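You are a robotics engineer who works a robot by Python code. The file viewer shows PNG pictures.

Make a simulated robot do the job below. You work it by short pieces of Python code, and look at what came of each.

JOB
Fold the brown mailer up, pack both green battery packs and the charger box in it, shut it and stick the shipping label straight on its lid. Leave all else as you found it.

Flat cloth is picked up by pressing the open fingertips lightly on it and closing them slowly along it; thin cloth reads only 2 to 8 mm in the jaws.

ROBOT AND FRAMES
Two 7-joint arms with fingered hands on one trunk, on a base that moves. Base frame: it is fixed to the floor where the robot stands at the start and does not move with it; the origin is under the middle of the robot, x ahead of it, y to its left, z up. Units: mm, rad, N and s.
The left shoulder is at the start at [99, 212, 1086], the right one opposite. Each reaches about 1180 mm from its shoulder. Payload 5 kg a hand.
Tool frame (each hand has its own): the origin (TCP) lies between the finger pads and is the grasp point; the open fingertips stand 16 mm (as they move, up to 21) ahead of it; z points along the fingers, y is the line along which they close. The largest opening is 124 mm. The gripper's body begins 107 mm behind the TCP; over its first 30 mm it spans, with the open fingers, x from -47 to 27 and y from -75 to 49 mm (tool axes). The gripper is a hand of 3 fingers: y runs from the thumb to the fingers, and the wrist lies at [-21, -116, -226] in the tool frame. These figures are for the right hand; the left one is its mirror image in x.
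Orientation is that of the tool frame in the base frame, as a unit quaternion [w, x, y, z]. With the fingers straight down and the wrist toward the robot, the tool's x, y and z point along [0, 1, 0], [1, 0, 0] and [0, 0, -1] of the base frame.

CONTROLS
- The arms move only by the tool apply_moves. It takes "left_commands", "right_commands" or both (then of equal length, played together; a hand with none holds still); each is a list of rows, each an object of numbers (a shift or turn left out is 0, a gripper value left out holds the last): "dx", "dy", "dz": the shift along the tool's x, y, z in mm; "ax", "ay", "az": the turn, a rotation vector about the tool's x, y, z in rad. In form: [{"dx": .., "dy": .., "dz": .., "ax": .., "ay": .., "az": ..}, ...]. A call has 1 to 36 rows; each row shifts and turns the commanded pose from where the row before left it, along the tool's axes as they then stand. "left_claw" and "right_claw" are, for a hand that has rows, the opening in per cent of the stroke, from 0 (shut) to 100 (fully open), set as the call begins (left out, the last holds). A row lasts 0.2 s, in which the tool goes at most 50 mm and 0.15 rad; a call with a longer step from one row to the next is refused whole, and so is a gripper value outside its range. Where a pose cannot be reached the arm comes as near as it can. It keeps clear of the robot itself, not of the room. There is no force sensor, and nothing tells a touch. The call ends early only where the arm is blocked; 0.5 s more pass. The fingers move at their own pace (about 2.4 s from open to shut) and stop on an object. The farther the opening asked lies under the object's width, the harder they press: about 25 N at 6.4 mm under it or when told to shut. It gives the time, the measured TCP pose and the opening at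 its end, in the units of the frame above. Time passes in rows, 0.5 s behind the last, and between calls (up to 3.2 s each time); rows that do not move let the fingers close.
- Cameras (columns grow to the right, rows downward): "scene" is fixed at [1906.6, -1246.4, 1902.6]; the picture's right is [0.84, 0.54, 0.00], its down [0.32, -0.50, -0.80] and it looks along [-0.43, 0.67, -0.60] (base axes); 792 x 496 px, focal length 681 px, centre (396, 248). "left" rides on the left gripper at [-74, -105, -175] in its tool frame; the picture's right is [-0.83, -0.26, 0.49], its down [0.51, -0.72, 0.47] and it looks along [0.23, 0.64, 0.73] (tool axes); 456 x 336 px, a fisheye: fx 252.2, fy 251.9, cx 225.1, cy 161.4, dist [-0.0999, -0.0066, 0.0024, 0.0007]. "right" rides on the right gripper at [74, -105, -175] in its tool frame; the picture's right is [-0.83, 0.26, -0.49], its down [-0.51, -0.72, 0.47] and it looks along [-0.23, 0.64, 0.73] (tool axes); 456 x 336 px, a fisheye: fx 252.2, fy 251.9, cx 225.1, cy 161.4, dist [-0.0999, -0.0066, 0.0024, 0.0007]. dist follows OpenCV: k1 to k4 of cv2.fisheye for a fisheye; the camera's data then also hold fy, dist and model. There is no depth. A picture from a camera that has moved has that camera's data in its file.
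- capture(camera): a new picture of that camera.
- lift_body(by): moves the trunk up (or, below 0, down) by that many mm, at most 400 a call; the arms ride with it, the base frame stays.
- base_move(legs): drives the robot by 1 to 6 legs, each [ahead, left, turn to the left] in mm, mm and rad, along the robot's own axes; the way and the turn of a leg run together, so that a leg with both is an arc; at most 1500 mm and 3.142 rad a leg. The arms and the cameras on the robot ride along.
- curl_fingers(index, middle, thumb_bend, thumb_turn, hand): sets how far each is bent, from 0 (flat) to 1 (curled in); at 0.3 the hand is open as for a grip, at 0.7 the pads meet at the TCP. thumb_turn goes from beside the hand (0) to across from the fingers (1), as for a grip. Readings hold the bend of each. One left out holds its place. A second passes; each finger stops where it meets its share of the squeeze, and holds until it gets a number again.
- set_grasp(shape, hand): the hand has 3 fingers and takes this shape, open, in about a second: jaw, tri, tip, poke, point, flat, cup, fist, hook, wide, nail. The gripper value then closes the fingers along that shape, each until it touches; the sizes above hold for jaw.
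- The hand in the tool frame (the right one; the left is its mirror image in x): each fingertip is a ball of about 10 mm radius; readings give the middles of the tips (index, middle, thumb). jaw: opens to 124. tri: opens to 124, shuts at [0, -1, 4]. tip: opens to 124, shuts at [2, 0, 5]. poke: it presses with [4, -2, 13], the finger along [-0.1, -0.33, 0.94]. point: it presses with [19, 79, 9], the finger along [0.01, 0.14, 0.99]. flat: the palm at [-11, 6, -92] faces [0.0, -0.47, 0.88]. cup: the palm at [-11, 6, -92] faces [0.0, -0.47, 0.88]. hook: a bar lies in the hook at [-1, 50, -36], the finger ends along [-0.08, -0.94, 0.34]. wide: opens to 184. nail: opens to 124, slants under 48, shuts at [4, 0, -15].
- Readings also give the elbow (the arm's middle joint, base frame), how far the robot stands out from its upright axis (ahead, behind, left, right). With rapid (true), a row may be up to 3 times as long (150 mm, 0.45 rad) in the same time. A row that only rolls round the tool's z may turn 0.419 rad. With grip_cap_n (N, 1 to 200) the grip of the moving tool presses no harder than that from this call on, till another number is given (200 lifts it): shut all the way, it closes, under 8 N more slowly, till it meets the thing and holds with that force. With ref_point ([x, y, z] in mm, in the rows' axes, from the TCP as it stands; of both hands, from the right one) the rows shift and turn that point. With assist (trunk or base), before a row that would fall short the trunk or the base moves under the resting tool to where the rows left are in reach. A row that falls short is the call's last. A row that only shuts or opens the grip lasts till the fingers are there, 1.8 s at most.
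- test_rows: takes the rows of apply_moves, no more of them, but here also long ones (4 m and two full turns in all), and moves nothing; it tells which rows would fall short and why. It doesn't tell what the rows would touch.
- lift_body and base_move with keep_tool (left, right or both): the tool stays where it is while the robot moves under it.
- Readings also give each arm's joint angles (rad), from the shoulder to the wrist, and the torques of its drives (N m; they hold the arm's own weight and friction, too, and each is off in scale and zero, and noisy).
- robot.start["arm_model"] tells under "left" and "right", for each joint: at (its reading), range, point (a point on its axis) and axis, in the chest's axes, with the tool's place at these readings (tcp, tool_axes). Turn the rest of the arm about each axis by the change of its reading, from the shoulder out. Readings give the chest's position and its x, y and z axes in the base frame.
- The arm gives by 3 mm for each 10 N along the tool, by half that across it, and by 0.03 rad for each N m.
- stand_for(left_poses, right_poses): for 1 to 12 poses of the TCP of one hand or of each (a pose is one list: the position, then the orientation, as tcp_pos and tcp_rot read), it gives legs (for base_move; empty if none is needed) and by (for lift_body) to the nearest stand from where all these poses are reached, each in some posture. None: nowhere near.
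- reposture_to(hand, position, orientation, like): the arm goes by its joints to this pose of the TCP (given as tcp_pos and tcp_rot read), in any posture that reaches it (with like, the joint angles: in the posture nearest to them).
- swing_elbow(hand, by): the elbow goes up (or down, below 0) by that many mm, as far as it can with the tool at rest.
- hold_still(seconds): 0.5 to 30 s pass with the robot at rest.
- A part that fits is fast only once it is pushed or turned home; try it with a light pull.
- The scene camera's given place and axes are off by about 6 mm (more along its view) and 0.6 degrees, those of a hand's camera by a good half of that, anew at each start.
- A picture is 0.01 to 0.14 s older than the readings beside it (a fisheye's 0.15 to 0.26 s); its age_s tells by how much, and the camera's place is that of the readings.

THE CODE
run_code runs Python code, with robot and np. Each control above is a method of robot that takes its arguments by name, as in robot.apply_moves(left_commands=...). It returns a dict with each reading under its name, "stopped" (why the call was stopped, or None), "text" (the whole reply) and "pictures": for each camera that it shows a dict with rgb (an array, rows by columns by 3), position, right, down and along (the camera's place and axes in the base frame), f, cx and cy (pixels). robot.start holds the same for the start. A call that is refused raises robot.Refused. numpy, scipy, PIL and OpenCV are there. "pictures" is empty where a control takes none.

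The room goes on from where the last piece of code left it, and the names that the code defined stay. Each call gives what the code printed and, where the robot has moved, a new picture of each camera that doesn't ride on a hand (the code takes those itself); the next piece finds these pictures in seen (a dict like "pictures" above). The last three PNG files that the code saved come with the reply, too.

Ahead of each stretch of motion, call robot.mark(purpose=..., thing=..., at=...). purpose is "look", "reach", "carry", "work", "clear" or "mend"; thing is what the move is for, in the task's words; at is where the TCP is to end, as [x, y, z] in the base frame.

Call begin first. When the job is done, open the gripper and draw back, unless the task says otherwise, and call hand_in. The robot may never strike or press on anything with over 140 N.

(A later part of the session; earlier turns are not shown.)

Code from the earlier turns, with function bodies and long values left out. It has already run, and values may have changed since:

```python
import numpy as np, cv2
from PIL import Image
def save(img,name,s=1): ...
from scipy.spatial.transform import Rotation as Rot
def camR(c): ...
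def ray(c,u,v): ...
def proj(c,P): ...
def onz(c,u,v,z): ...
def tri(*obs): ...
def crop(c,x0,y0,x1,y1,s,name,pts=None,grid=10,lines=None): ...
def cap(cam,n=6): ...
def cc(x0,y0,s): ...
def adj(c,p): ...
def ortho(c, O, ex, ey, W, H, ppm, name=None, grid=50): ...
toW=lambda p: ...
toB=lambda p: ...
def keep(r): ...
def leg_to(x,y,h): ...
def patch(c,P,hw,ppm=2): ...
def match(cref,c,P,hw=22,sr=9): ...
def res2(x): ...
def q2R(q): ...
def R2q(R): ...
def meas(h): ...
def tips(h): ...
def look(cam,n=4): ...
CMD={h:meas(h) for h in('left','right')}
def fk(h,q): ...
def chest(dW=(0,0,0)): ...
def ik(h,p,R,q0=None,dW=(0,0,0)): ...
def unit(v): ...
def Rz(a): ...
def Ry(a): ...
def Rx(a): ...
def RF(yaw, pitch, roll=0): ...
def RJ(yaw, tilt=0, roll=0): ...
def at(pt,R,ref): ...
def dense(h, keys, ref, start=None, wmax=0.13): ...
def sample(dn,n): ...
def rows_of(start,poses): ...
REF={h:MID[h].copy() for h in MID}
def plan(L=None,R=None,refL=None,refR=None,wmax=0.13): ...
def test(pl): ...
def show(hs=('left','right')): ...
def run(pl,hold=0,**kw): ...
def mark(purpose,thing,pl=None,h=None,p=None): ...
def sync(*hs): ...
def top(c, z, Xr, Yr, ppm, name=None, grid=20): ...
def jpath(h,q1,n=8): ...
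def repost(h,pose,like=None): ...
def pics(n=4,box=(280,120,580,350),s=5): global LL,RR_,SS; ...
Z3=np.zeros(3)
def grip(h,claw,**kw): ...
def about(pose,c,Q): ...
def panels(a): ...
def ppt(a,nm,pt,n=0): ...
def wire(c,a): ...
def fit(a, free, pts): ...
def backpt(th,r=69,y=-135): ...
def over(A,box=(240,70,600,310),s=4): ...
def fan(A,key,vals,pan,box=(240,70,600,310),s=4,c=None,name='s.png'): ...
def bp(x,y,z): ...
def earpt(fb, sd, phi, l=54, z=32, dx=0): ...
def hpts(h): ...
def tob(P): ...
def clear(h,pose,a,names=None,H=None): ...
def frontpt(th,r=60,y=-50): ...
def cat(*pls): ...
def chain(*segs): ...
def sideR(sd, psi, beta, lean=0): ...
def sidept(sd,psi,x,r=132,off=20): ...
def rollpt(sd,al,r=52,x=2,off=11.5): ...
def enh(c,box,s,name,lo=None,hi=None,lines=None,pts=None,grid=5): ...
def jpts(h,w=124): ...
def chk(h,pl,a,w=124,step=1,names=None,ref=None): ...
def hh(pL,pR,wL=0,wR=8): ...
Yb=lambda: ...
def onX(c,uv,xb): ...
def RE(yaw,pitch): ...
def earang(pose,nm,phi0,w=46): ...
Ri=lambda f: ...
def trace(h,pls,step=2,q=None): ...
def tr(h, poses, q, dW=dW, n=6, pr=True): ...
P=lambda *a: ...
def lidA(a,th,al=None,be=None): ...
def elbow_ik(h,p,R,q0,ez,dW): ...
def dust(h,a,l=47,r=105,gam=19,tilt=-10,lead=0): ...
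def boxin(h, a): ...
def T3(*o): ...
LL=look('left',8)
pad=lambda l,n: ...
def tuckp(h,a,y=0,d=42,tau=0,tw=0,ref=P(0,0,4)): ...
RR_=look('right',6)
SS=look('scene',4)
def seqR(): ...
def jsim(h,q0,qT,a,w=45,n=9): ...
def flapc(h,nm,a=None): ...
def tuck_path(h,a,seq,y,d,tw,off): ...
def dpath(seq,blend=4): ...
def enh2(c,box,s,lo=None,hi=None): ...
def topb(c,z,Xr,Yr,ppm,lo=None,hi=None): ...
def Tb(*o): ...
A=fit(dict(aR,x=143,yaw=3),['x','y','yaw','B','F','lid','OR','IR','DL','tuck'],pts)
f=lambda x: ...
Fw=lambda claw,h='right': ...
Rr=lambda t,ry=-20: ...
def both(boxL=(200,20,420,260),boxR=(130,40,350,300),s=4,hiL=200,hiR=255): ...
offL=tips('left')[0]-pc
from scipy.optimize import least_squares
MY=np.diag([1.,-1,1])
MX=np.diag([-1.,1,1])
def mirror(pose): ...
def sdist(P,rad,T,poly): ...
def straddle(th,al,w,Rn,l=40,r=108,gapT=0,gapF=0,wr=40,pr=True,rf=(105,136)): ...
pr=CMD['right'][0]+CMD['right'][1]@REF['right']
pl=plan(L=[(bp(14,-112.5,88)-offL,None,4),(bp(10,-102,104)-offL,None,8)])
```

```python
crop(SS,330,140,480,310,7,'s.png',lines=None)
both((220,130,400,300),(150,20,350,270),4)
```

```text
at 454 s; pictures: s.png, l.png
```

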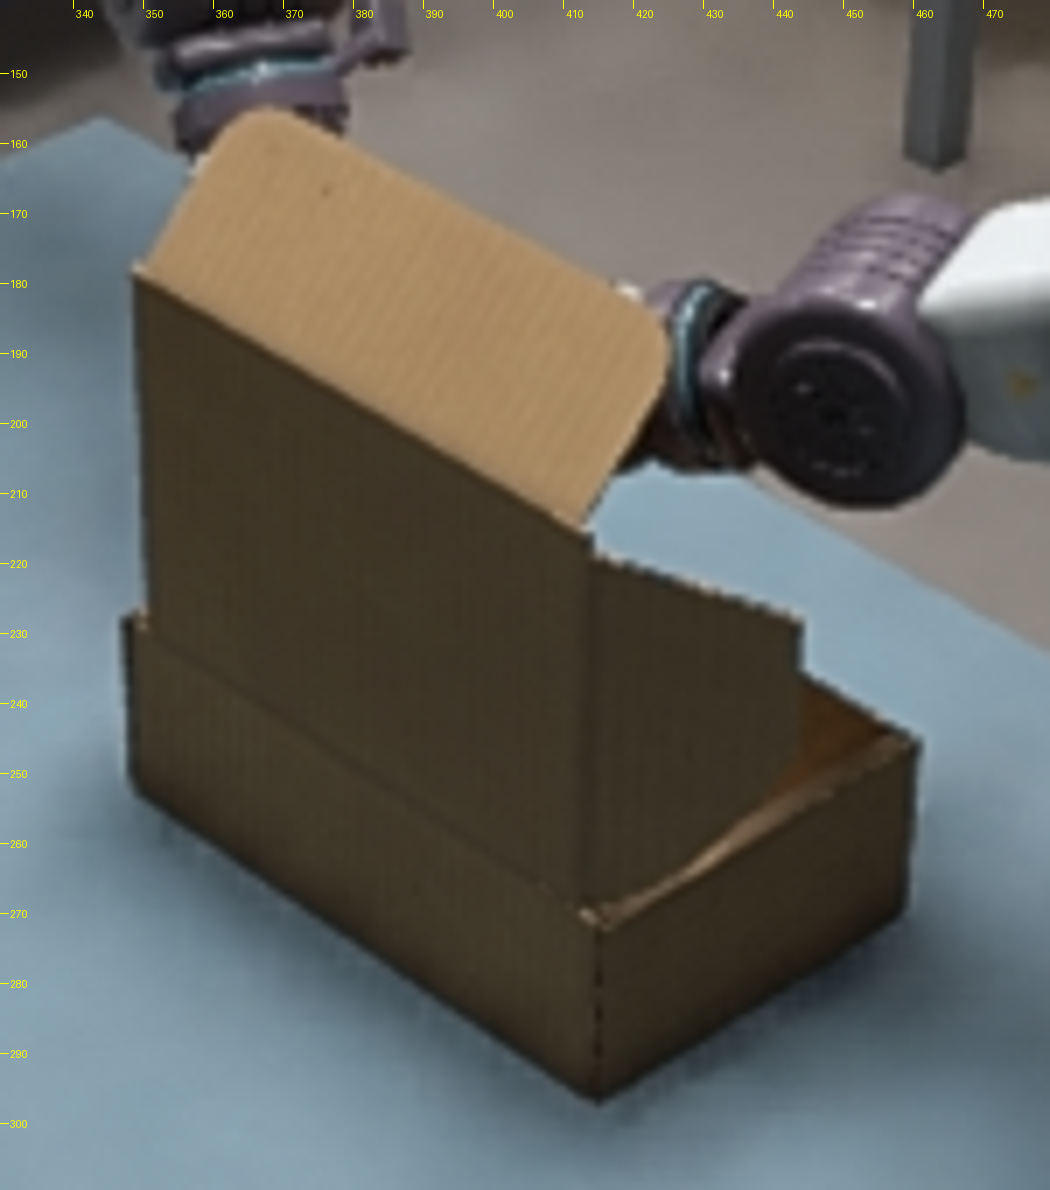

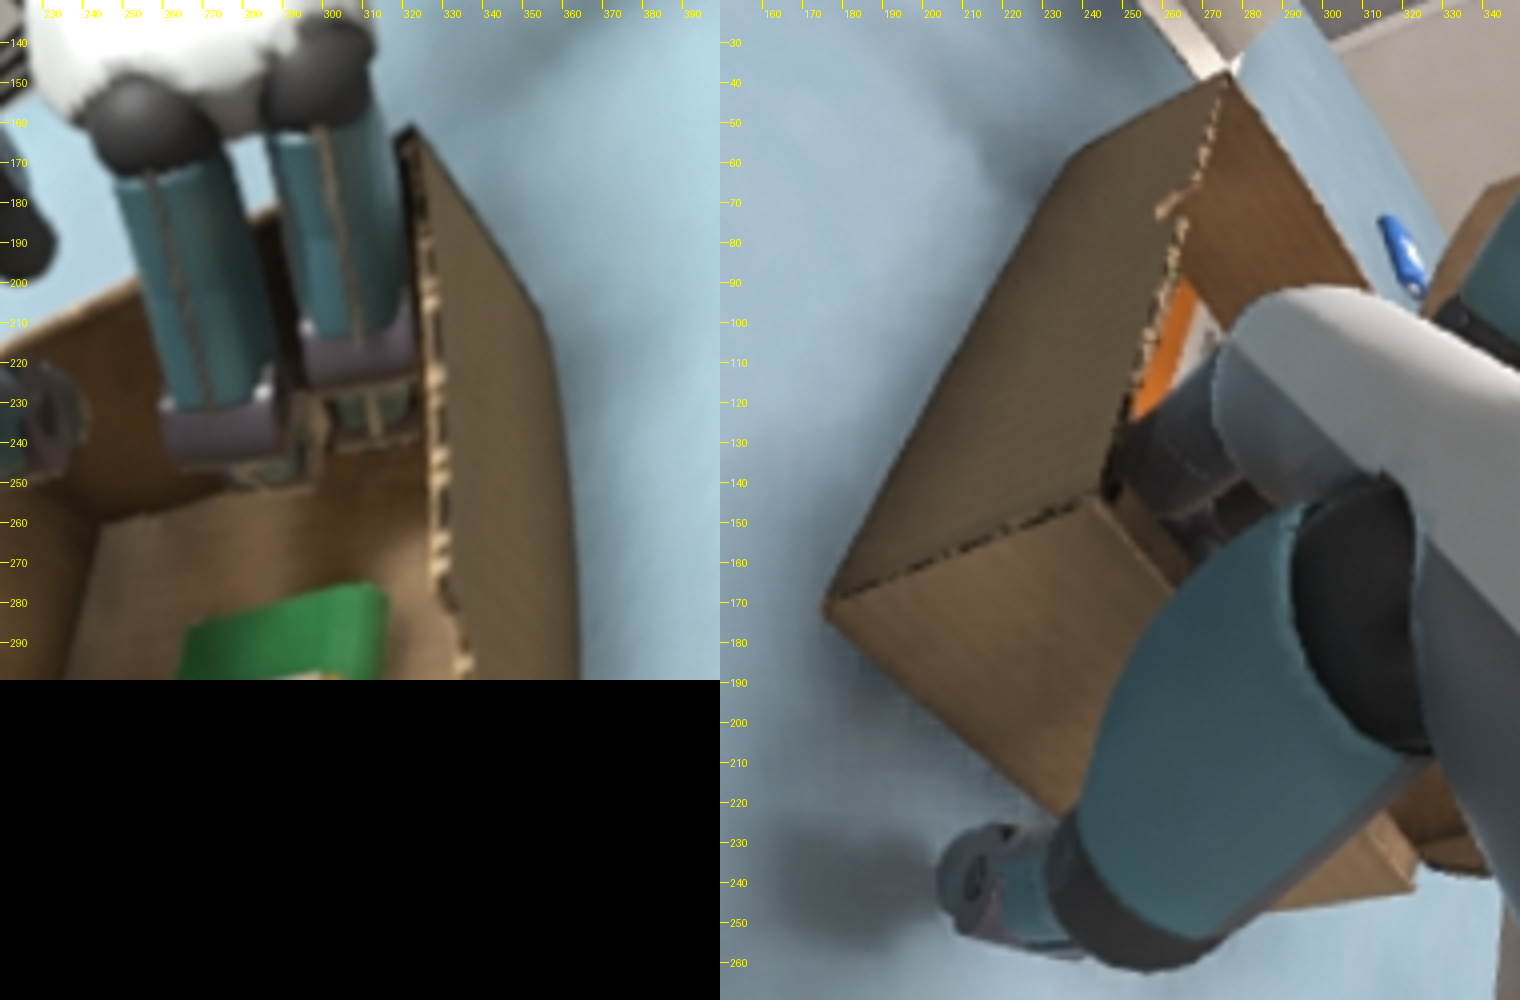

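```python
A2=fit(A,['x','y','yaw','B','DL','F'],[(SS,(415,297),'base',(76.5,120)),(SS,(348.5,252.5),'base',(76.5,-120)),(SS,(459,269.5),'base',(-76.5,120)),(SS,(349,178.5),'lid',(149,-108.5)),(SS,(413.5,216),'lid',(149,108.5)),(SS,(444,228.5),'DL',(69,-119)),(RR_,(176,171.5),'base',(-76.5,-120)),(RR_,(237.5,59.5),'base',(-76.5,120)),(RR_,(323,241),'OR',(77,77)),(RR_,(243,143),'OR',(77,-77)),(RR_,(276,37.5),'F',(77,-117)),(LL,(356,210),'base',(-76.5,-120)),(LL,(322,161),'OR',(77,-77))])
A.update(A2)
print(tob(tips('left')).round(1),tob(tips('right')).round(1))
over(A,(310,130,480,310),6)
def hitW(c,uv,z):
    from scipy.optimize import least_squares
    s=least_squares(lambda x:proj(c,toB(bp(x[0],x[1],z)))[0]-uv,[0,0]); return s.x.round(1)
for uv in ((245,260.5),(256,258),(258,258.5),(275,252.5)): print(uv,hitW(LL,uv,1))
```

```text
{'x': 138.4, 'y': -9.5, 'yaw': -0.3, 'B': 90.0, 'DL': 45.6, 'F': 89.4} px 3.8
[[  11.3 -109.9  106.6]
 [  32.7 -101.7  110.3]
 [  10.6  -73.5   88.7]] [[ -32.3 -105.3   19.1]
 [ -10.7 -104.7   28.7]
 [ -24.8 -162.4   26. ]]
(245, 260.5) [  74.8 -115.6]
(256, 258) [  56.5 -114.1]
(258, 258.5) [  53.  -112.3]
(275, 252.5) [  27.8 -112.9]
at 454 s; pictures: s.png, l.png
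```

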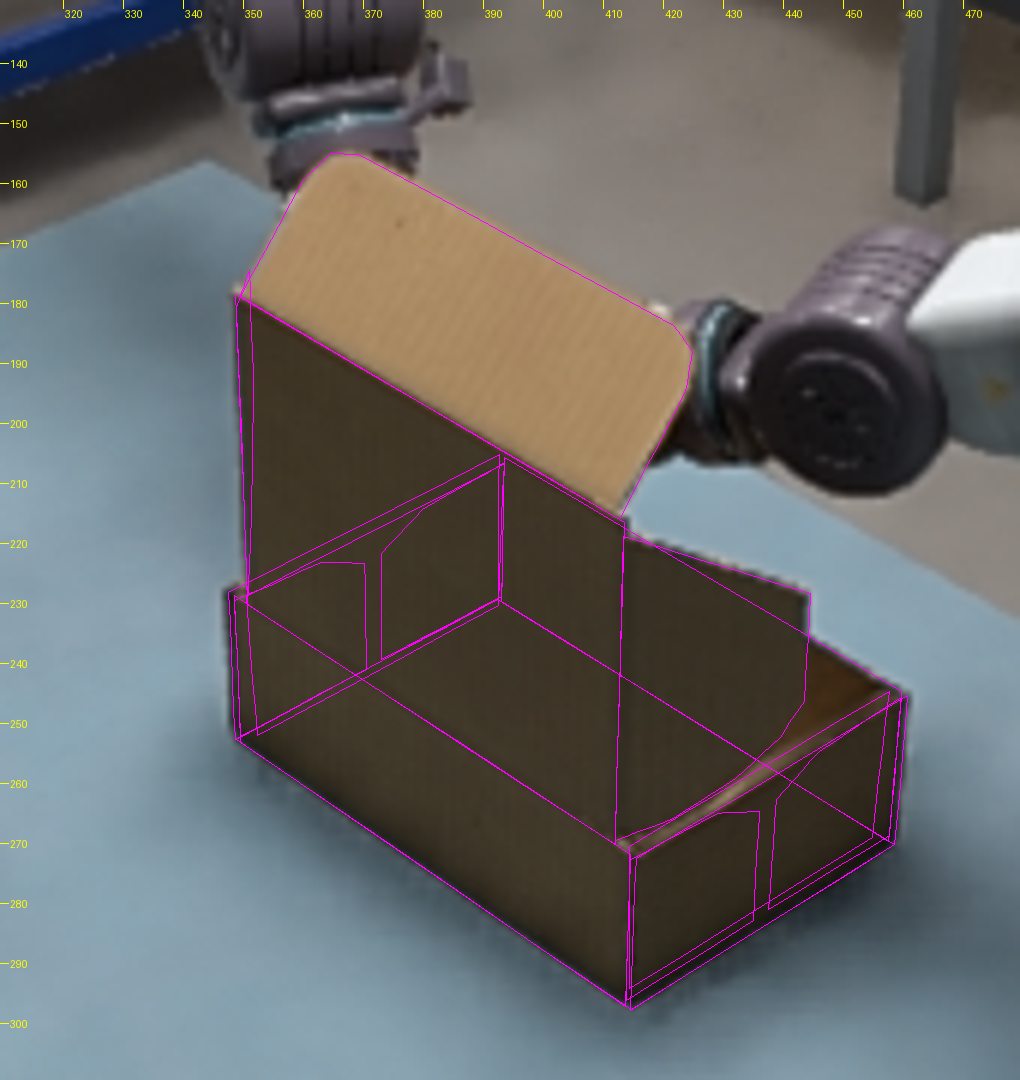

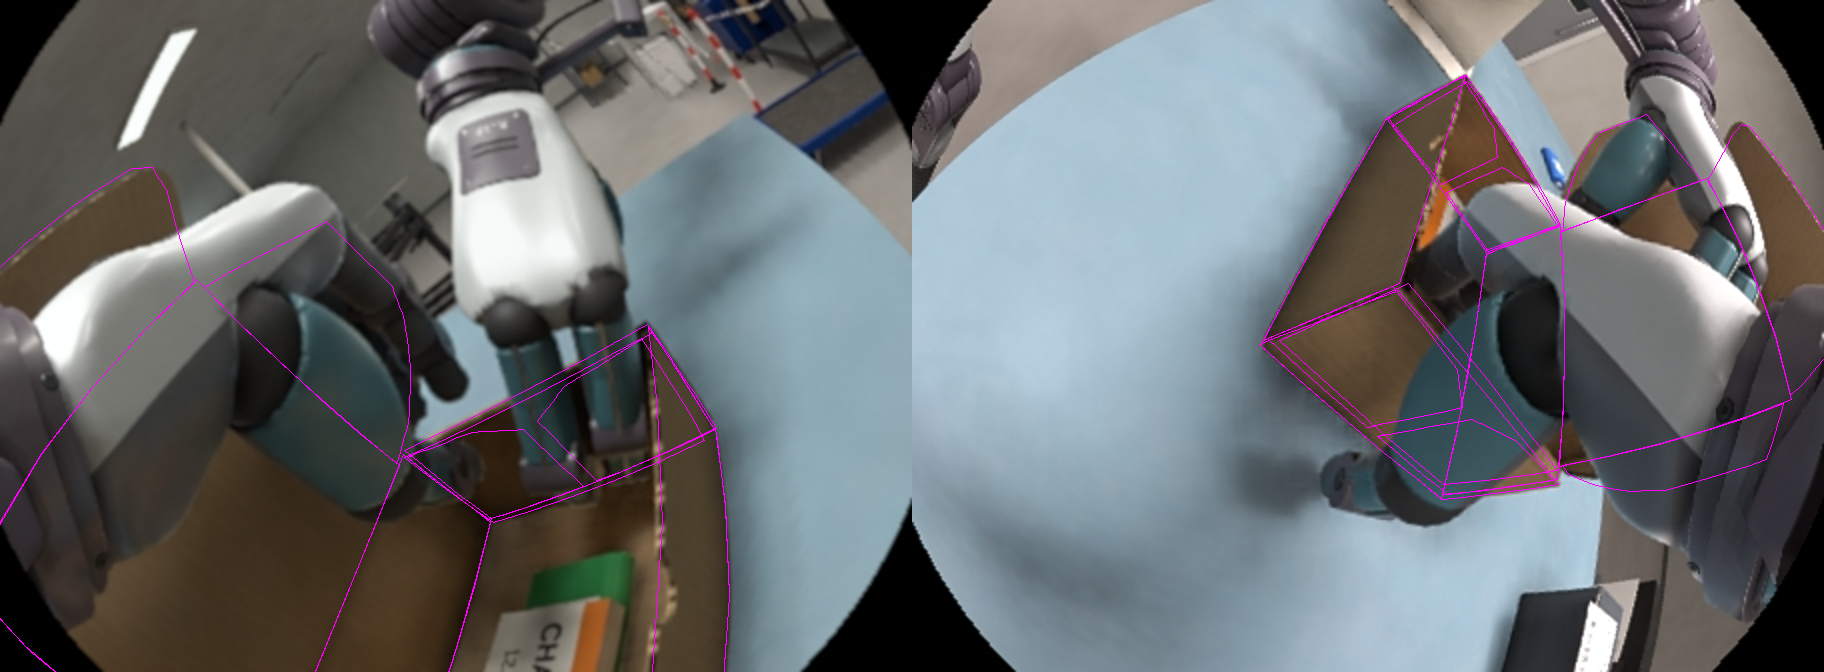

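```python
pr=CMD['right'][0]+CMD['right'][1]@REF['right']
pl=plan(R=[(pr+Yb()@P(1,8,2),None,5),(pr+Yb()@P(3,15,22),None,10)])
mark('clear','right side wall of the mailer',pl)
run(pl)
print(tob(tips('right')).round(1))
pics(); enh(LL,(200,150,380,300),8,'s.png',0,140,grid=10)
```

```text
t 455.4 rows 4
right tcp [ 114.  -127.7   47.9] off [-0.4 -0.5  1.9] rot mrad [-1.   0.8 -3.7] ref off [-0.4 -0.5  1.9] w 37.4 [0.58, 0.58, 0.58, 1.0]
   tips [[107.0, -99.9, 40.1], [131.0, -99.5, 48.6], [115.2, -157.4, 45.7]] elbow [-123. -615.  428.] q [1.421, 0.852, -1.827, 1.984, 1.129, -0.515, -0.44]
[[ -31.   -90.6   40.1]
 [  -7.   -90.1   48.6]
 [ -22.5 -148.    45.7]]
at 455 s; pictures: scene, l.png, s.png
```

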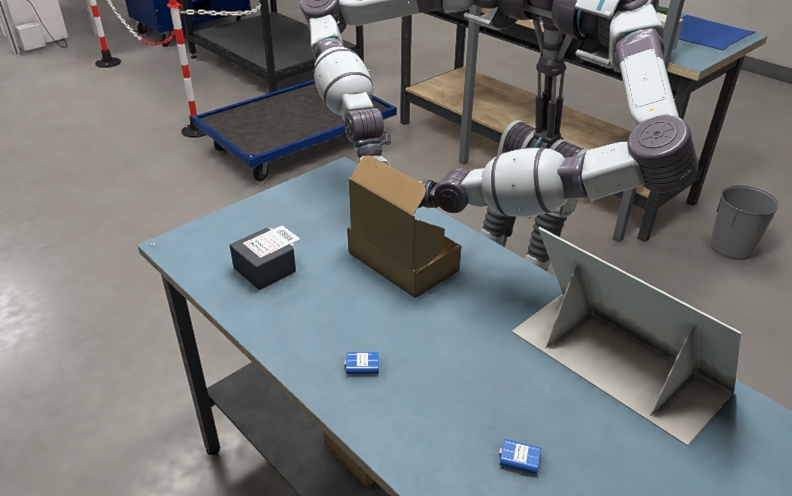

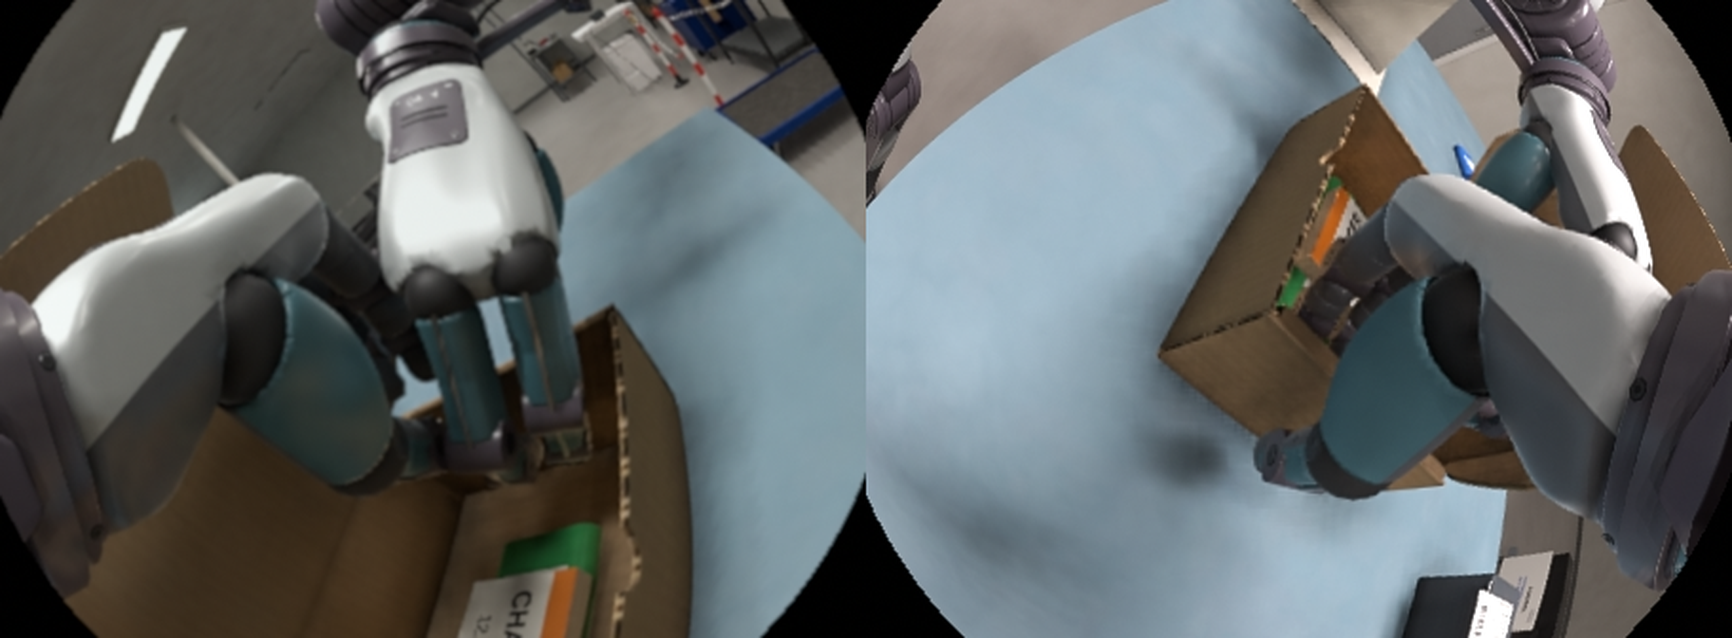

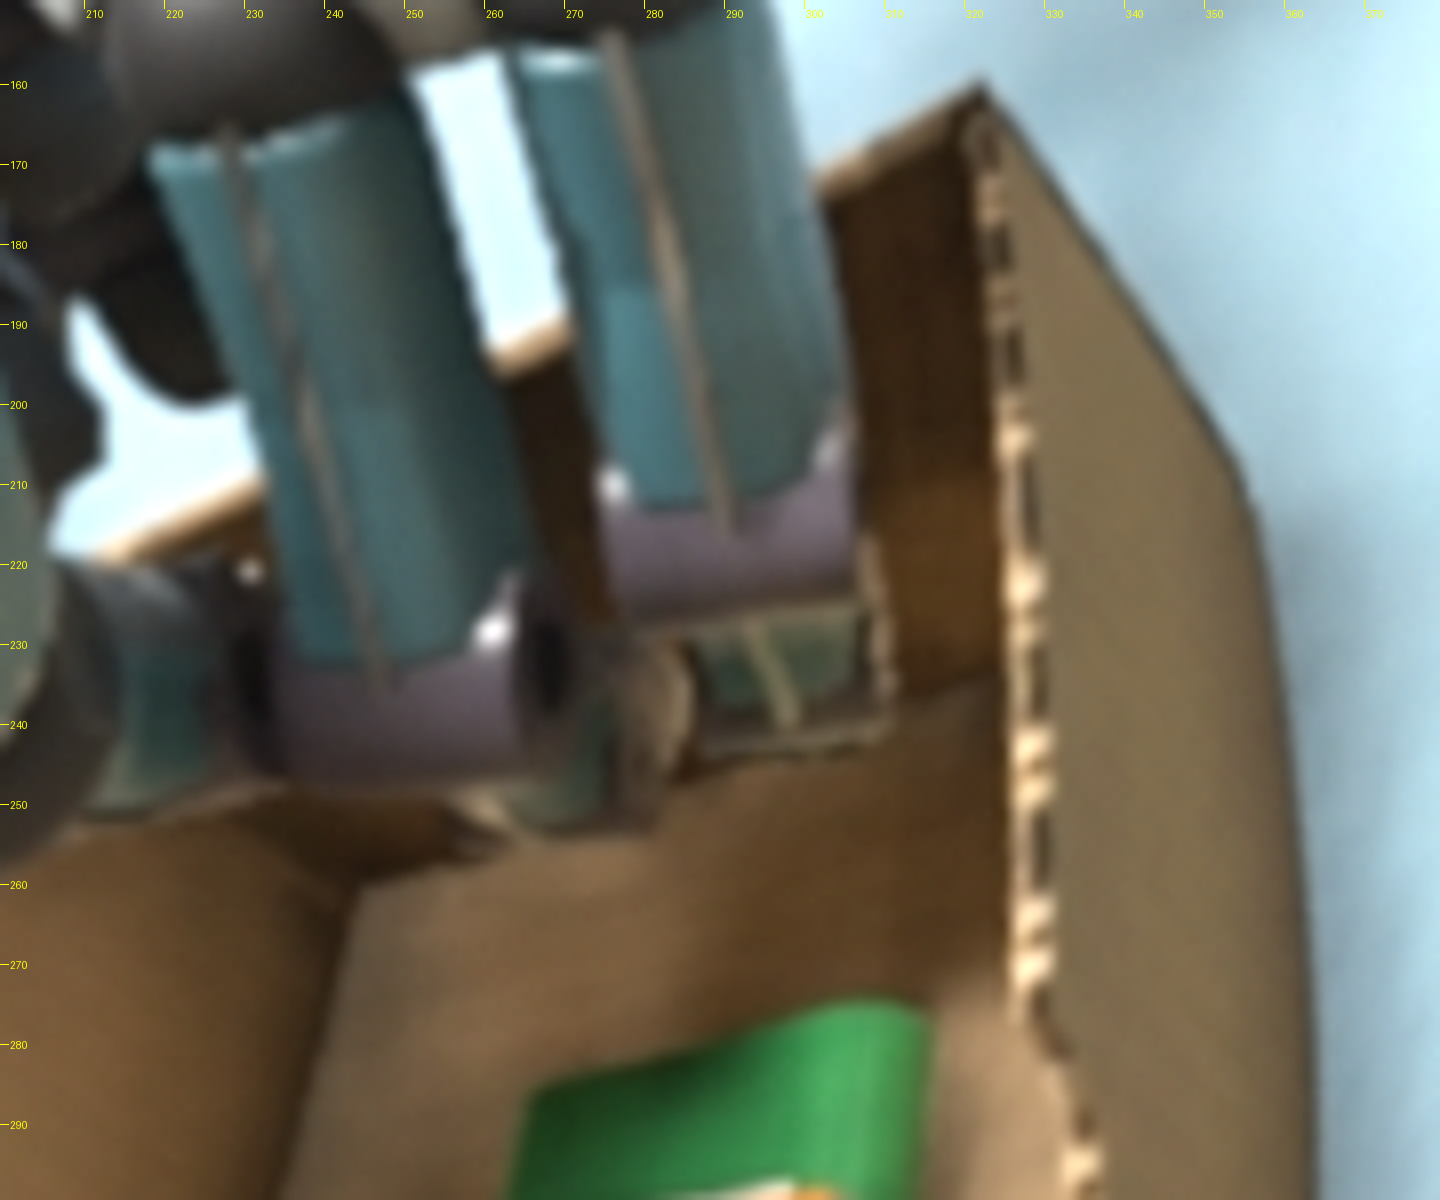

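```python
REF['left']=Z3; REF['right']=Z3
Rn=Yb()@RJ(-60,25)
pre=straddle(90,45,62,Rn,gapT=9,gapF=10)
Rs=pre[1]
kl=[(bp(-22,-10,145),Yb()@Ry(-10)@RJ(-82,32),34),(bp(-26,115,205),Yb()@Ry(-6)@RJ(-70,28),42),(bp(15,180,248),Rs,40),(bp(72,168,250),Rs,32),(bp(82,135,228),Rs,22),(pre[0],Rs,14)]
mk=lambda k:(*mirror((k[0],k[1])),k[2])
kr=[(bp(-25,-119,75),None,7),(bp(-26,-122,112),Yb()@Ry(-16)@RJ(86,4),10),(bp(-22,-160,190),Yb()@Ry(-8)@RJ(72,18),26)]+[mk(k) for k in kl[2:]]
pl=plan(L=kl,R=kr)
chk('left',pl,A,62); print(); chk('right',pl,A,62); print([hh(a,b,50,50)[0] for a,b in zip(pl['left'],pl['right'])]); test(pl); trace('left',pl['left'],3); trace('right',pl['right'],3)
```

```text
90 45 tcp [ 83. 119. 200.] y [0.5, -0.77, 0.39] z [0.2, -0.34, -0.92] dl,dr [-1. -1.] fing [[137.0, 81.0, -20.0], [136.0, 94.0, -41.0]] {'lid': (13, 0), 'DL': (10, 6), 'tuck': (13, 0), 'OL': (124, 6)}
[  5. -69. 112.] [('DR', 29, 4), ('lid', 38, 4), ('DL', 38, 17)] low 80
[ -8. -50. 123.] [('tuck', 44, 13), ('DL', 45, 17), ('DR', 52, 4)] low 90
[-18. -30. 134.] [('tuck', 43, 13), ('DL', 45, 16), ('F', 56, 8)] low 101
[-22.  -8. 146.] [('tuck', 39, 13), ('DL', 47, 16), ('F', 60, 8)] low 112
[-24.  19. 159.] [('tuck', 36, 13), ('F', 67, 8), ('DL', 67, 16)] low 126
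[-25.  47. 172.] [('tuck', 38, 13), ('DL', 63, 10), ('lid', 68, 4)] low 139
[-25.  75. 185.] [('tuck', 32, 6), ('DL', 60, 9), ('lid', 67, 4)] low 152
[-26. 103. 199.] [('tuck', 27, 6), ('DL', 54, 8), ('lid', 66, 4)] low 166
[-24. 129. 213.] [('tuck', 24, 5), ('DL', 52, 4), ('lid', 61, 4)] low 182
[-14. 152. 228.] [('tuck', 21, 5), ('DL', 40, 4), ('lid', 54, 4)] low 198
[  1. 173. 242.] [('tuck', 31, 1), ('DL', 42, 4), ('lid', 54, 4)] low 213
[ 21. 180. 248.] [('tuck', 27, 0), ('DL', 46, 0), ('lid', 51, 4)] low 221
[ 44. 177. 249.] [('tuck', 24, 0), ('lid', 40, 0), ('DL', 41, 0)] low 222
[ 67. 171. 250.] [('tuck', 27, 0), ('lid', 33, 0), ('DL', 38, 0)] low 222
[ 77. 158. 246.] [('tuck', 24, 0), ('lid', 26, 0), ('DL', 32, 0)] low 218
[ 81. 145. 237.] [('tuck', 18, 0), ('lid', 19, 0), ('DL', 24, 0)] low 209
[ 82. 134. 227.] [('lid', 13, 0), ('tuck', 13, 0), ('DL', 19, 0)] low 199
[ 82. 127. 219.] [('lid', 9, 0), ('tuck', 9, 0), ('DL', 14, 8)] low 191
[ 83. 122. 210.] [('lid', 9, 0), ('tuck', 9, 0), ('DL', 11, 8)] low 182
[ 83. 119. 200.] [('DL', 8, 8), ('lid', 9, 0), ('tuck', 12, 0)] low 173

[ -24. -118.   53.] [('F', 20, 2), ('IR', 25, 0), ('OR', 28, 8)] low 36
[ -24. -118.   60.] [('F', 23, 1), ('IR', 25, 0), ('OR', 28, 8)] low 42
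[ -25. -119.   67.] [('F', 24, 1), ('IR', 24, 0), ('FR', 28, 0)] low 49
[ -25. -119.   73.] [('IR', 24, 0), ('F', 26, 1), ('FR', 28, 0)] low 56
[ -25. -119.   83.] [('IR', 24, 0), ('FR', 28, 0), ('OR', 29, 8)] low 66
[ -26. -120.   92.] [('IR', 25, 0), ('FR', 30, 0), ('OR', 31, 8)] low 77
[ -26. -121.  102.] [('IR', 29, 0), ('FR', 35, 0), ('OR', 35, 0)] low 87
[ -26. -122.  112.] [('IR', 35, 0), ('OR', 40, 0), ('FR', 41, 0)] low 96
[ -26. -130.  133.] [('DR', 52, 8), ('IR', 52, 0), ('OR', 55, 0)] low 114
[ -24. -143.  156.] [('DR', 46, 4), ('tuck', 54, 7), ('lid', 67, 4)] low 133
[ -23. -155.  178.] [('DR', 34, 4), ('tuck', 37, 6), ('lid', 64, 4)] low 153
[ -19. -165.  204.] [('DR', 25, 4), ('tuck', 31, 6), ('lid', 60, 4)] low 177
[  -3. -176.  235.] [('tuck', 33, 1), ('DR', 36, 4), ('lid', 54, 4)] low 208
[  21. -180.  248.] [('tuck', 27, 0), ('DR', 46, 0), ('lid', 51, 4)] low 221
[  52. -175.  250.] [('tuck', 24, 0), ('lid', 37, 0), ('DR', 40, 0)] low 222
[  75. -163.  248.] [('tuck', 26, 0), ('lid', 30, 0), ('DR', 35, 0)] low 220
[  81. -145.  237.] [('tuck', 18, 0), ('lid', 19, 0), ('DR', 24, 0)] low 209
[  82. -132.  224.] [('lid', 11, 0), ('tuck', 11, 0), ('DR', 16, 8)] low 196
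[  83. -123.  213.] [('lid', 9, 0), ('tuck', 9, 0), ('DR', 11, 8)] low 185
[  83. -119.  200.] [('DR', 7, 8), ('lid', 9, 0), ('tuck', 12, 0)] low 173
[2, 0, 0, 14, 36, 63, 91, 120, 156, 194, 231, 253, 264, 263, 243, 217, 188, 168, 154, 146]
20 rows: every row is in reach
left fingertips at the last pose, as now bent (base frame): [[1277.0, -187.0, 1055.0], [1286.0, -210.0, 1055.0], [1316.0, -183.0, 1040.0]]
right fingertips at the last pose, as now bent (base frame): [[1099.0, -150.0, 1059.0], [1081.0, -168.0, 1059.0], [1056.0, -117.0, 1039.0]]
[  5. -69. 112.] [ 1.6  0.8 -2.1  1.9  1.1  0.1  0. ] 0.0 elbow [-75. 469. 481.] wrist [ 88. 129. 249.]
[-22.  -8. 146.] [ 1.9  0.8 -2.4  1.9  0.8  0.4  0.3] 0.0 elbow [-87. 484. 566.] wrist [ 85. 201. 272.]
[-25.  75. 185.] [ 2.1  1.  -2.6  2.   0.8  0.4  0.4] 0.0 elbow [-157.  538.  603.] wrist [ 59. 275. 319.]
[-14. 152. 228.] [ 2.2  1.2 -2.6  2.1  0.1  0.3  1.2] 0.0 elbow [-239.  585.  601.] wrist [ 50. 335. 377.]
[ 44. 177. 249.] [ 2.3  1.1 -2.6  1.9 -0.   0.3  1.5] 0.0 elbow [-215.  569.  627.] wrist [100. 344. 411.]
[ 81. 145. 237.] [ 2.1  1.  -2.4  1.9  0.   0.2  1.5] 0.0 elbow [-172.  545.  617.] wrist [136. 312. 399.]
[ 83. 122. 210.] [ 2.   1.  -2.4  1.9  0.   0.2  1.5] 0.0 elbow [-154.  537.  595.] wrist [138. 289. 372.]
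[ -24. -118.   53.] [ 1.4  0.9 -1.8  2.   1.1 -0.5 -0.4] 0.0 elbow [-123. -616.  429.] wrist [  57. -243.  272.]
[ -25. -119.   73.] [ 1.4  0.9 -1.8  2.   1.2 -0.5 -0.4] 0.0 elbow [-125. -621.  440.] wrist [  56. -244.  293.]
[ -26. -121.  102.] [ 1.5  0.9 -1.8  2.   1.3 -0.5 -0.5] 0.0 elbow [-135. -632.  451.] wrist [  62. -259.  316.]
[ -24. -143.  156.] [ 1.5  1.  -1.7  2.1  1.5 -0.4 -0.6] 0.0 elbow [-180. -668.  460.] wrist [  59. -313.  345.]
[  -3. -176.  235.] [ 1.5  1.1 -1.6  2.1  1.6 -0.4 -0.3] 0.0 elbow [-222. -696.  484.] wrist [  58. -363.  400.]
[  75. -163.  248.] [ 1.5  1.  -1.6  1.9  1.7 -0.4 -0.3] 0.0 elbow [-173. -666.  482.] wrist [ 127. -349.  410.]
[  83. -123.  213.] [ 1.5  0.9 -1.7  1.9  1.5 -0.3 -0.1] 0.0 elbow [-144. -642.  466.] wrist [ 135. -310.  375.]
at 455 s; pictures: scene
```

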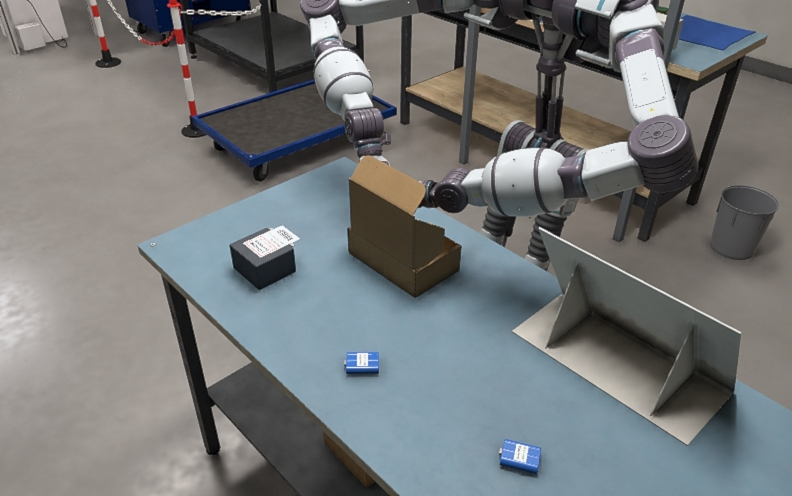

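```python
offL=P(-5,-4,1); offR=P(0,0,2)
kl=[(bp(14,-50,114),None,26),(bp(-18,15,152),Yb()@Ry(-10)@RJ(-80,32),36),(bp(-26,115,205),Yb()@Ry(-6)@RJ(-70,28),42),(bp(15,180,248),Rs,40),(bp(72,168,250),Rs,32),(bp(83,136,228),Rs,22),(pre[0],Rs,14)]
kr=[(bp(-25,-120,70),None,6),(bp(-26,-122,112),Yb()@Ry(-16)@RJ(86,4),12),(bp(-22,-160,190),Yb()@Ry(-8)@RJ(72,18),26)]+[mk(k) for k in kl[3:]]
kl=[(k[0]-(offL if i>1 else 0),)+k[1:] for i,k in enumerate(kl)]; kr=[(k[0]-(offR if i>1 else 0),)+k[1:] for i,k in enumerate(kr)]
pl=plan(L=kl,R=kr); print([hh(a,b,35,45)[0] for a,b in zip(pl['left'],pl['right'])][:6])
mark('reach','dust flaps and lid of the mailer',pl,'left')
run(pl,left_claw=50,right_claw=50,grip_cap_n=200)
print(tob(tips('left')).round(1),tob(tips('right')).round(1))
pics(); over(A,(310,130,480,310),6)
```

```text
[15, 21, 10, 17, 36, 64]
t 460.4 rows 20
left tcp [221.5 106.5 202. ] off [-5.3 -6.2  2.5] rot mrad [-5.  -1.8 -2.2] ref off [-5.3 -6.2  2.5] w 61.0 [0.5, 0.5, 0.51, 1.0]
   tips [[235.2, 69.8, 213.3], [255.2, 82.5, 212.8], [201.2, 137.2, 181.8]] elbow [-160.  544.  570.] q [1.923, 1.033, -2.238, 1.859, -0.267, 0.185, 1.74]
right tcp [ 220.3 -127.4  200.9] off [-0.3  1.   2.4] rot mrad [-4.1  2.1  3.5] ref off [-0.3  1.   2.4] w 59.7 [0.5, 0.5, 0.52, 1.0]
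   tips [[233.9, -89.2, 211.9], [255.1, -102.7, 211.8], [200.1, -157.4, 180.9]] elbow [-138. -637.  470.] q [1.518, 0.923, -1.702, 1.881, 1.513, -0.305, -0.129]
[[ 96.4  79.7 213.3]
 [116.3  92.5 212.8]
 [ 62.  147.  181.8]] [[  95.8  -79.3  211.9]
 [ 117.2  -92.7  211.8]
 [  62.3 -147.6  180.9]]
at 460 s; pictures: scene, s.png, l.png
```

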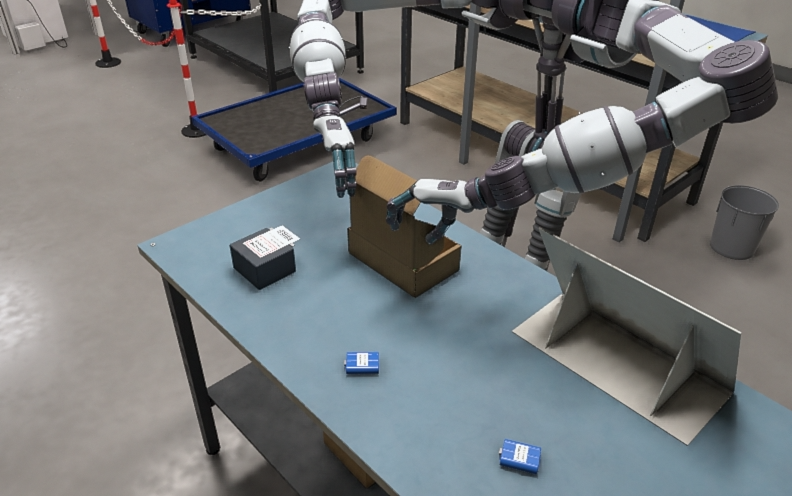

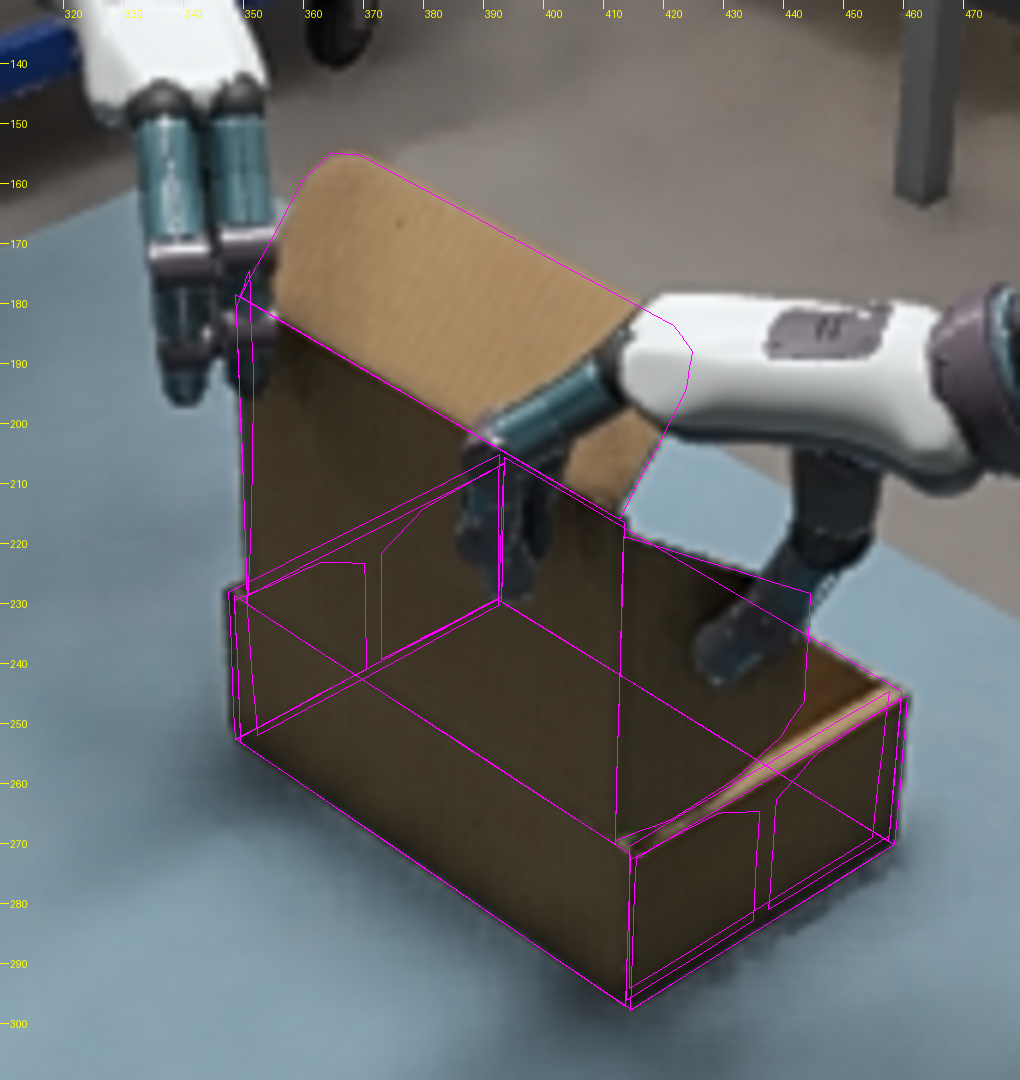

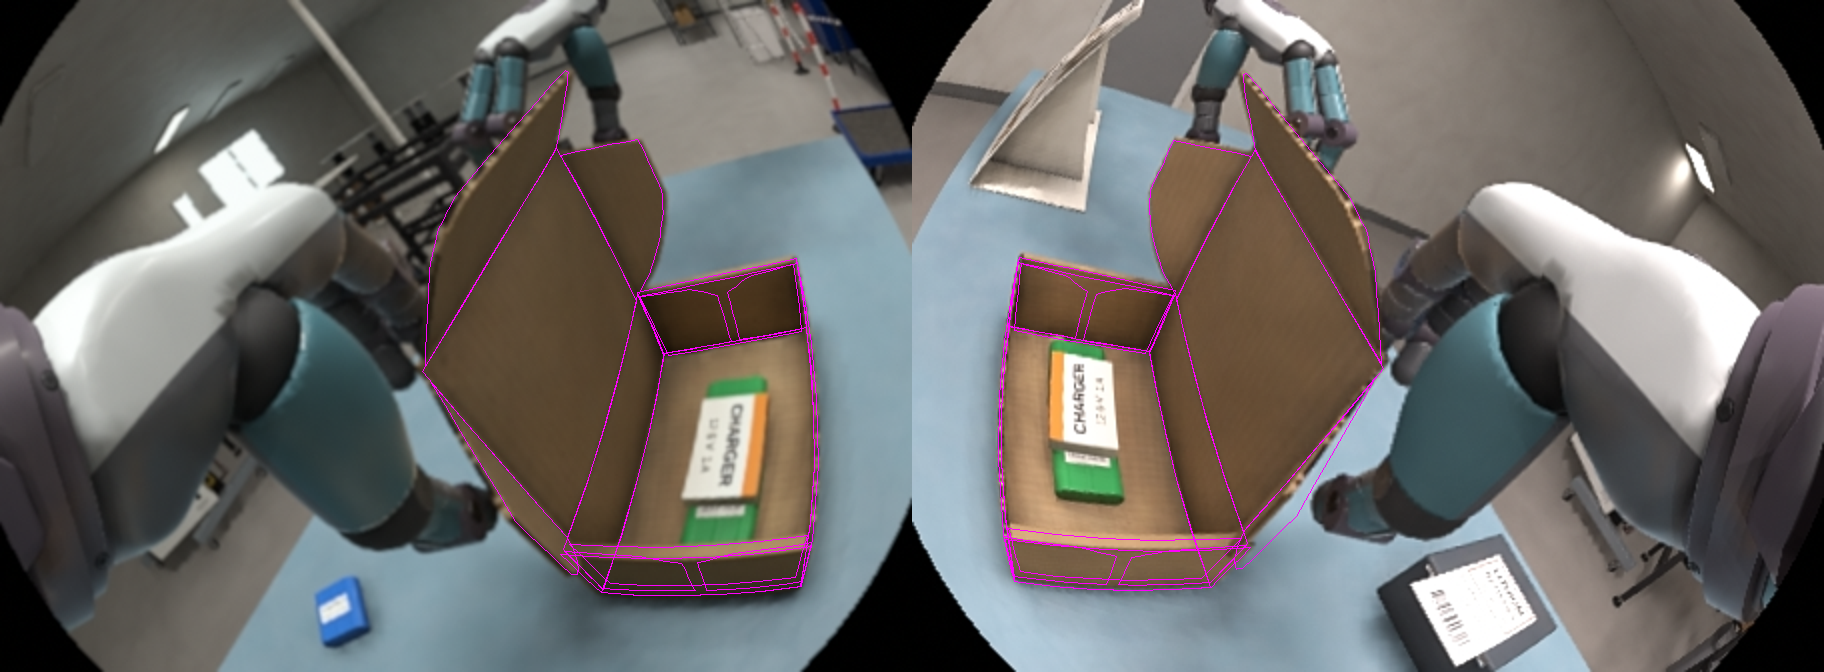

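```python
a=enh2(LL,(300,110,420,200),8,0,150); b=enh2(RR_,(30,110,150,200),8,0,200)
Image.fromarray(np.hstack([a,b])).save('l.png')
offL=meas('left')[0]-CMD['left'][0]; offR=meas('right')[0]-CMD['right'][0]
offL=P(-5.3,-5.5,2); offR=P(-0.3,0.5,2.4)
seq=[(90,62,4,7),(89,80,0,4),(86,96,0,0),(78,98,0,0),(70,98,0,0),(62,98,0,0)]
ks=[straddle(th,al,61,Rn,gapT=gT,gapF=gF,rf=(118,132)) for th,al,gT,gF in seq]
seq2=[(55,98,0,0),(47,98,0,0),(38,97,0,0)]
ks2=[straddle(th,al,61,Rn,gapT=gT,gapF=gF,rf=(116,132)) for th,al,gT,gF in seq2]
def two(ks,v): return plan(L=[(p-offL,R,v) for p,R in ks],R=[(mirror((p,R))[0]-offR,mirror((p,R))[1],v) for p,R in ks])
pl=two(ks+ks2,12); test(pl); trace('left',pl['left'],3); trace('right',pl['right'],3)
```

```text
90 62 tcp [ 76. 109. 198.] y [0.59, -0.72, 0.36] z [0.19, -0.31, -0.93] dl,dr [-5. -2.] fing [[133.0, 73.0, -17.0], [132.0, 88.0, -36.0]] {'lid': (9, 0), 'DL': (8, 6), 'tuck': (9, 0), 'OL': (120, 6)}
89 80 tcp [ 69.  97. 197.] y [0.62, -0.7, 0.35] z [0.18, -0.3, -0.94] dl,dr [-7. -3.] fing [[131.0, 61.0, -14.0], [129.0, 77.0, -33.0]] {'lid': (6, 0), 'DL': (8, 6), 'tuck': (6, 0), 'OL': (117, 6)}
86 96 tcp [ 59.  87. 195.] y [0.61, -0.71, 0.35] z [0.18, -0.31, -0.93] dl,dr [-6. -3.] fing [[129.0, 51.0, -10.0], [126.0, 67.0, -29.0]] {'lid': (3, 0), 'DL': (10, 6), 'tuck': (3, 0), 'OL': (114, 6)}
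78 98 tcp [ 42.  86. 191.] y [0.58, -0.71, 0.4] z [0.21, -0.35, -0.92] dl,dr [-5. -1.] fing [[128.0, 50.0, -10.0], [123.0, 65.0, -29.0]] {'lid': (5, 0), 'DL': (11, 6), 'tuck': (5, 0), 'OL': (108, 6)}
70 98 tcp [ 27.  85. 184.] y [0.55, -0.72, 0.44] z [0.22, -0.38, -0.9] dl,dr [-4. -0.] fing [[127.0, 49.0, -10.0], [119.0, 64.0, -28.0]] {'lid': (7, 0), 'DL': (12, 6), 'tuck': (7, 0), 'OL': (99, 6)}
62 98 tcp [ 13.  85. 174.] y [0.52, -0.73, 0.45] z [0.22, -0.39, -0.89] dl,dr [-4. -0.] fing [[122.0, 49.0, -10.0], [111.0, 63.0, -28.0]] {'lid': (10, 0), 'DL': (11, 6), 'tuck': (10, 0), 'OL': (88, 6)}
55 98 tcp [  4.  85. 163.] y [0.51, -0.73, 0.45] z [0.23, -0.39, -0.89] dl,dr [-3. -0.] fing [[117.0, 48.0, -10.0], [104.0, 62.0, -27.0]] {'lid': (13, 0), 'DL': (11, 6), 'tuck': (14, 0), 'OL': (76, 6)}
47 98 tcp [ -8.  84. 151.] y [0.48, -0.74, 0.48] z [0.24, -0.42, -0.88] dl,dr [-3.  2.] fing [[115.0, 48.0, -10.0], [100.0, 61.0, -25.0]] {'lid': (15, 0), 'DL': (12, 6), 'tuck': (18, 0), 'OL': (64, 6)}
38 97 tcp [-18.  85. 137.] y [0.43, -0.74, 0.51] z [0.25, -0.45, -0.86] dl,dr [-3.  4.] fing [[115.0, 48.0, -10.0], [97.0, 61.0, -23.0]] {'lid': (18, 0), 'DL': (12, 6), 'tuck': (22, 0), 'OL': (48, 6)}
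12 rows: every row is in reach
left fingertips at the last pose, as now bent (base frame): [[1258.0, -91.0, 1003.0], [1265.0, -114.0, 1003.0], [1329.0, -79.0, 961.0]]
right fingertips at the last pose, as now bent (base frame): [[1163.0, -66.0, 1004.0], [1146.0, -84.0, 1003.0], [1107.0, -23.0, 963.0]]
[ 81. 114. 196.] [ 2.   1.  -2.4  1.9 -0.2  0.1  1.8] 0.0 elbow [-148.  533.  593.] wrist [127. 271. 364.]
[ 58.  92. 191.] [ 2.   1.  -2.4  2.  -0.2 -0.   1.8] 0.0 elbow [-149.  535.  586.] wrist [102. 251. 356.]
[ 26.  91. 178.] [ 1.8  1.1 -2.2  2.  -0.3  0.   1.7] 0.0 elbow [-184.  563.  533.] wrist [ 71. 264. 328.]
[  1.  90. 153.] [ 1.6  1.2 -2.   2.  -0.3  0.1  1.6] 0.0 elbow [-207.  574.  491.] wrist [ 50. 270. 297.]
[  76. -109.  196.] [ 1.4  0.9 -1.6  1.9  1.2 -0.4  0.2] 0.0 elbow [-141. -635.  440.] wrist [ 120. -285.  364.]
[ 53. -87. 191.] [ 1.3  0.9 -1.5  2.   1.  -0.5  0.4] 0.0 elbow [-145. -632.  417.] wrist [  95. -264.  356.]
[ 21. -86. 178.] [ 1.3  0.9 -1.5  2.   0.9 -0.3  0.4] 0.0 elbow [-170. -646.  401.] wrist [  63. -277.  328.]
[ -3. -85. 153.] [ 1.2  1.  -1.5  2.1  0.9 -0.3  0.3] 0.0 elbow [-185. -652.  389.] wrist [  42. -283.  297.]
at 460 s; pictures: scene, l.png
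```

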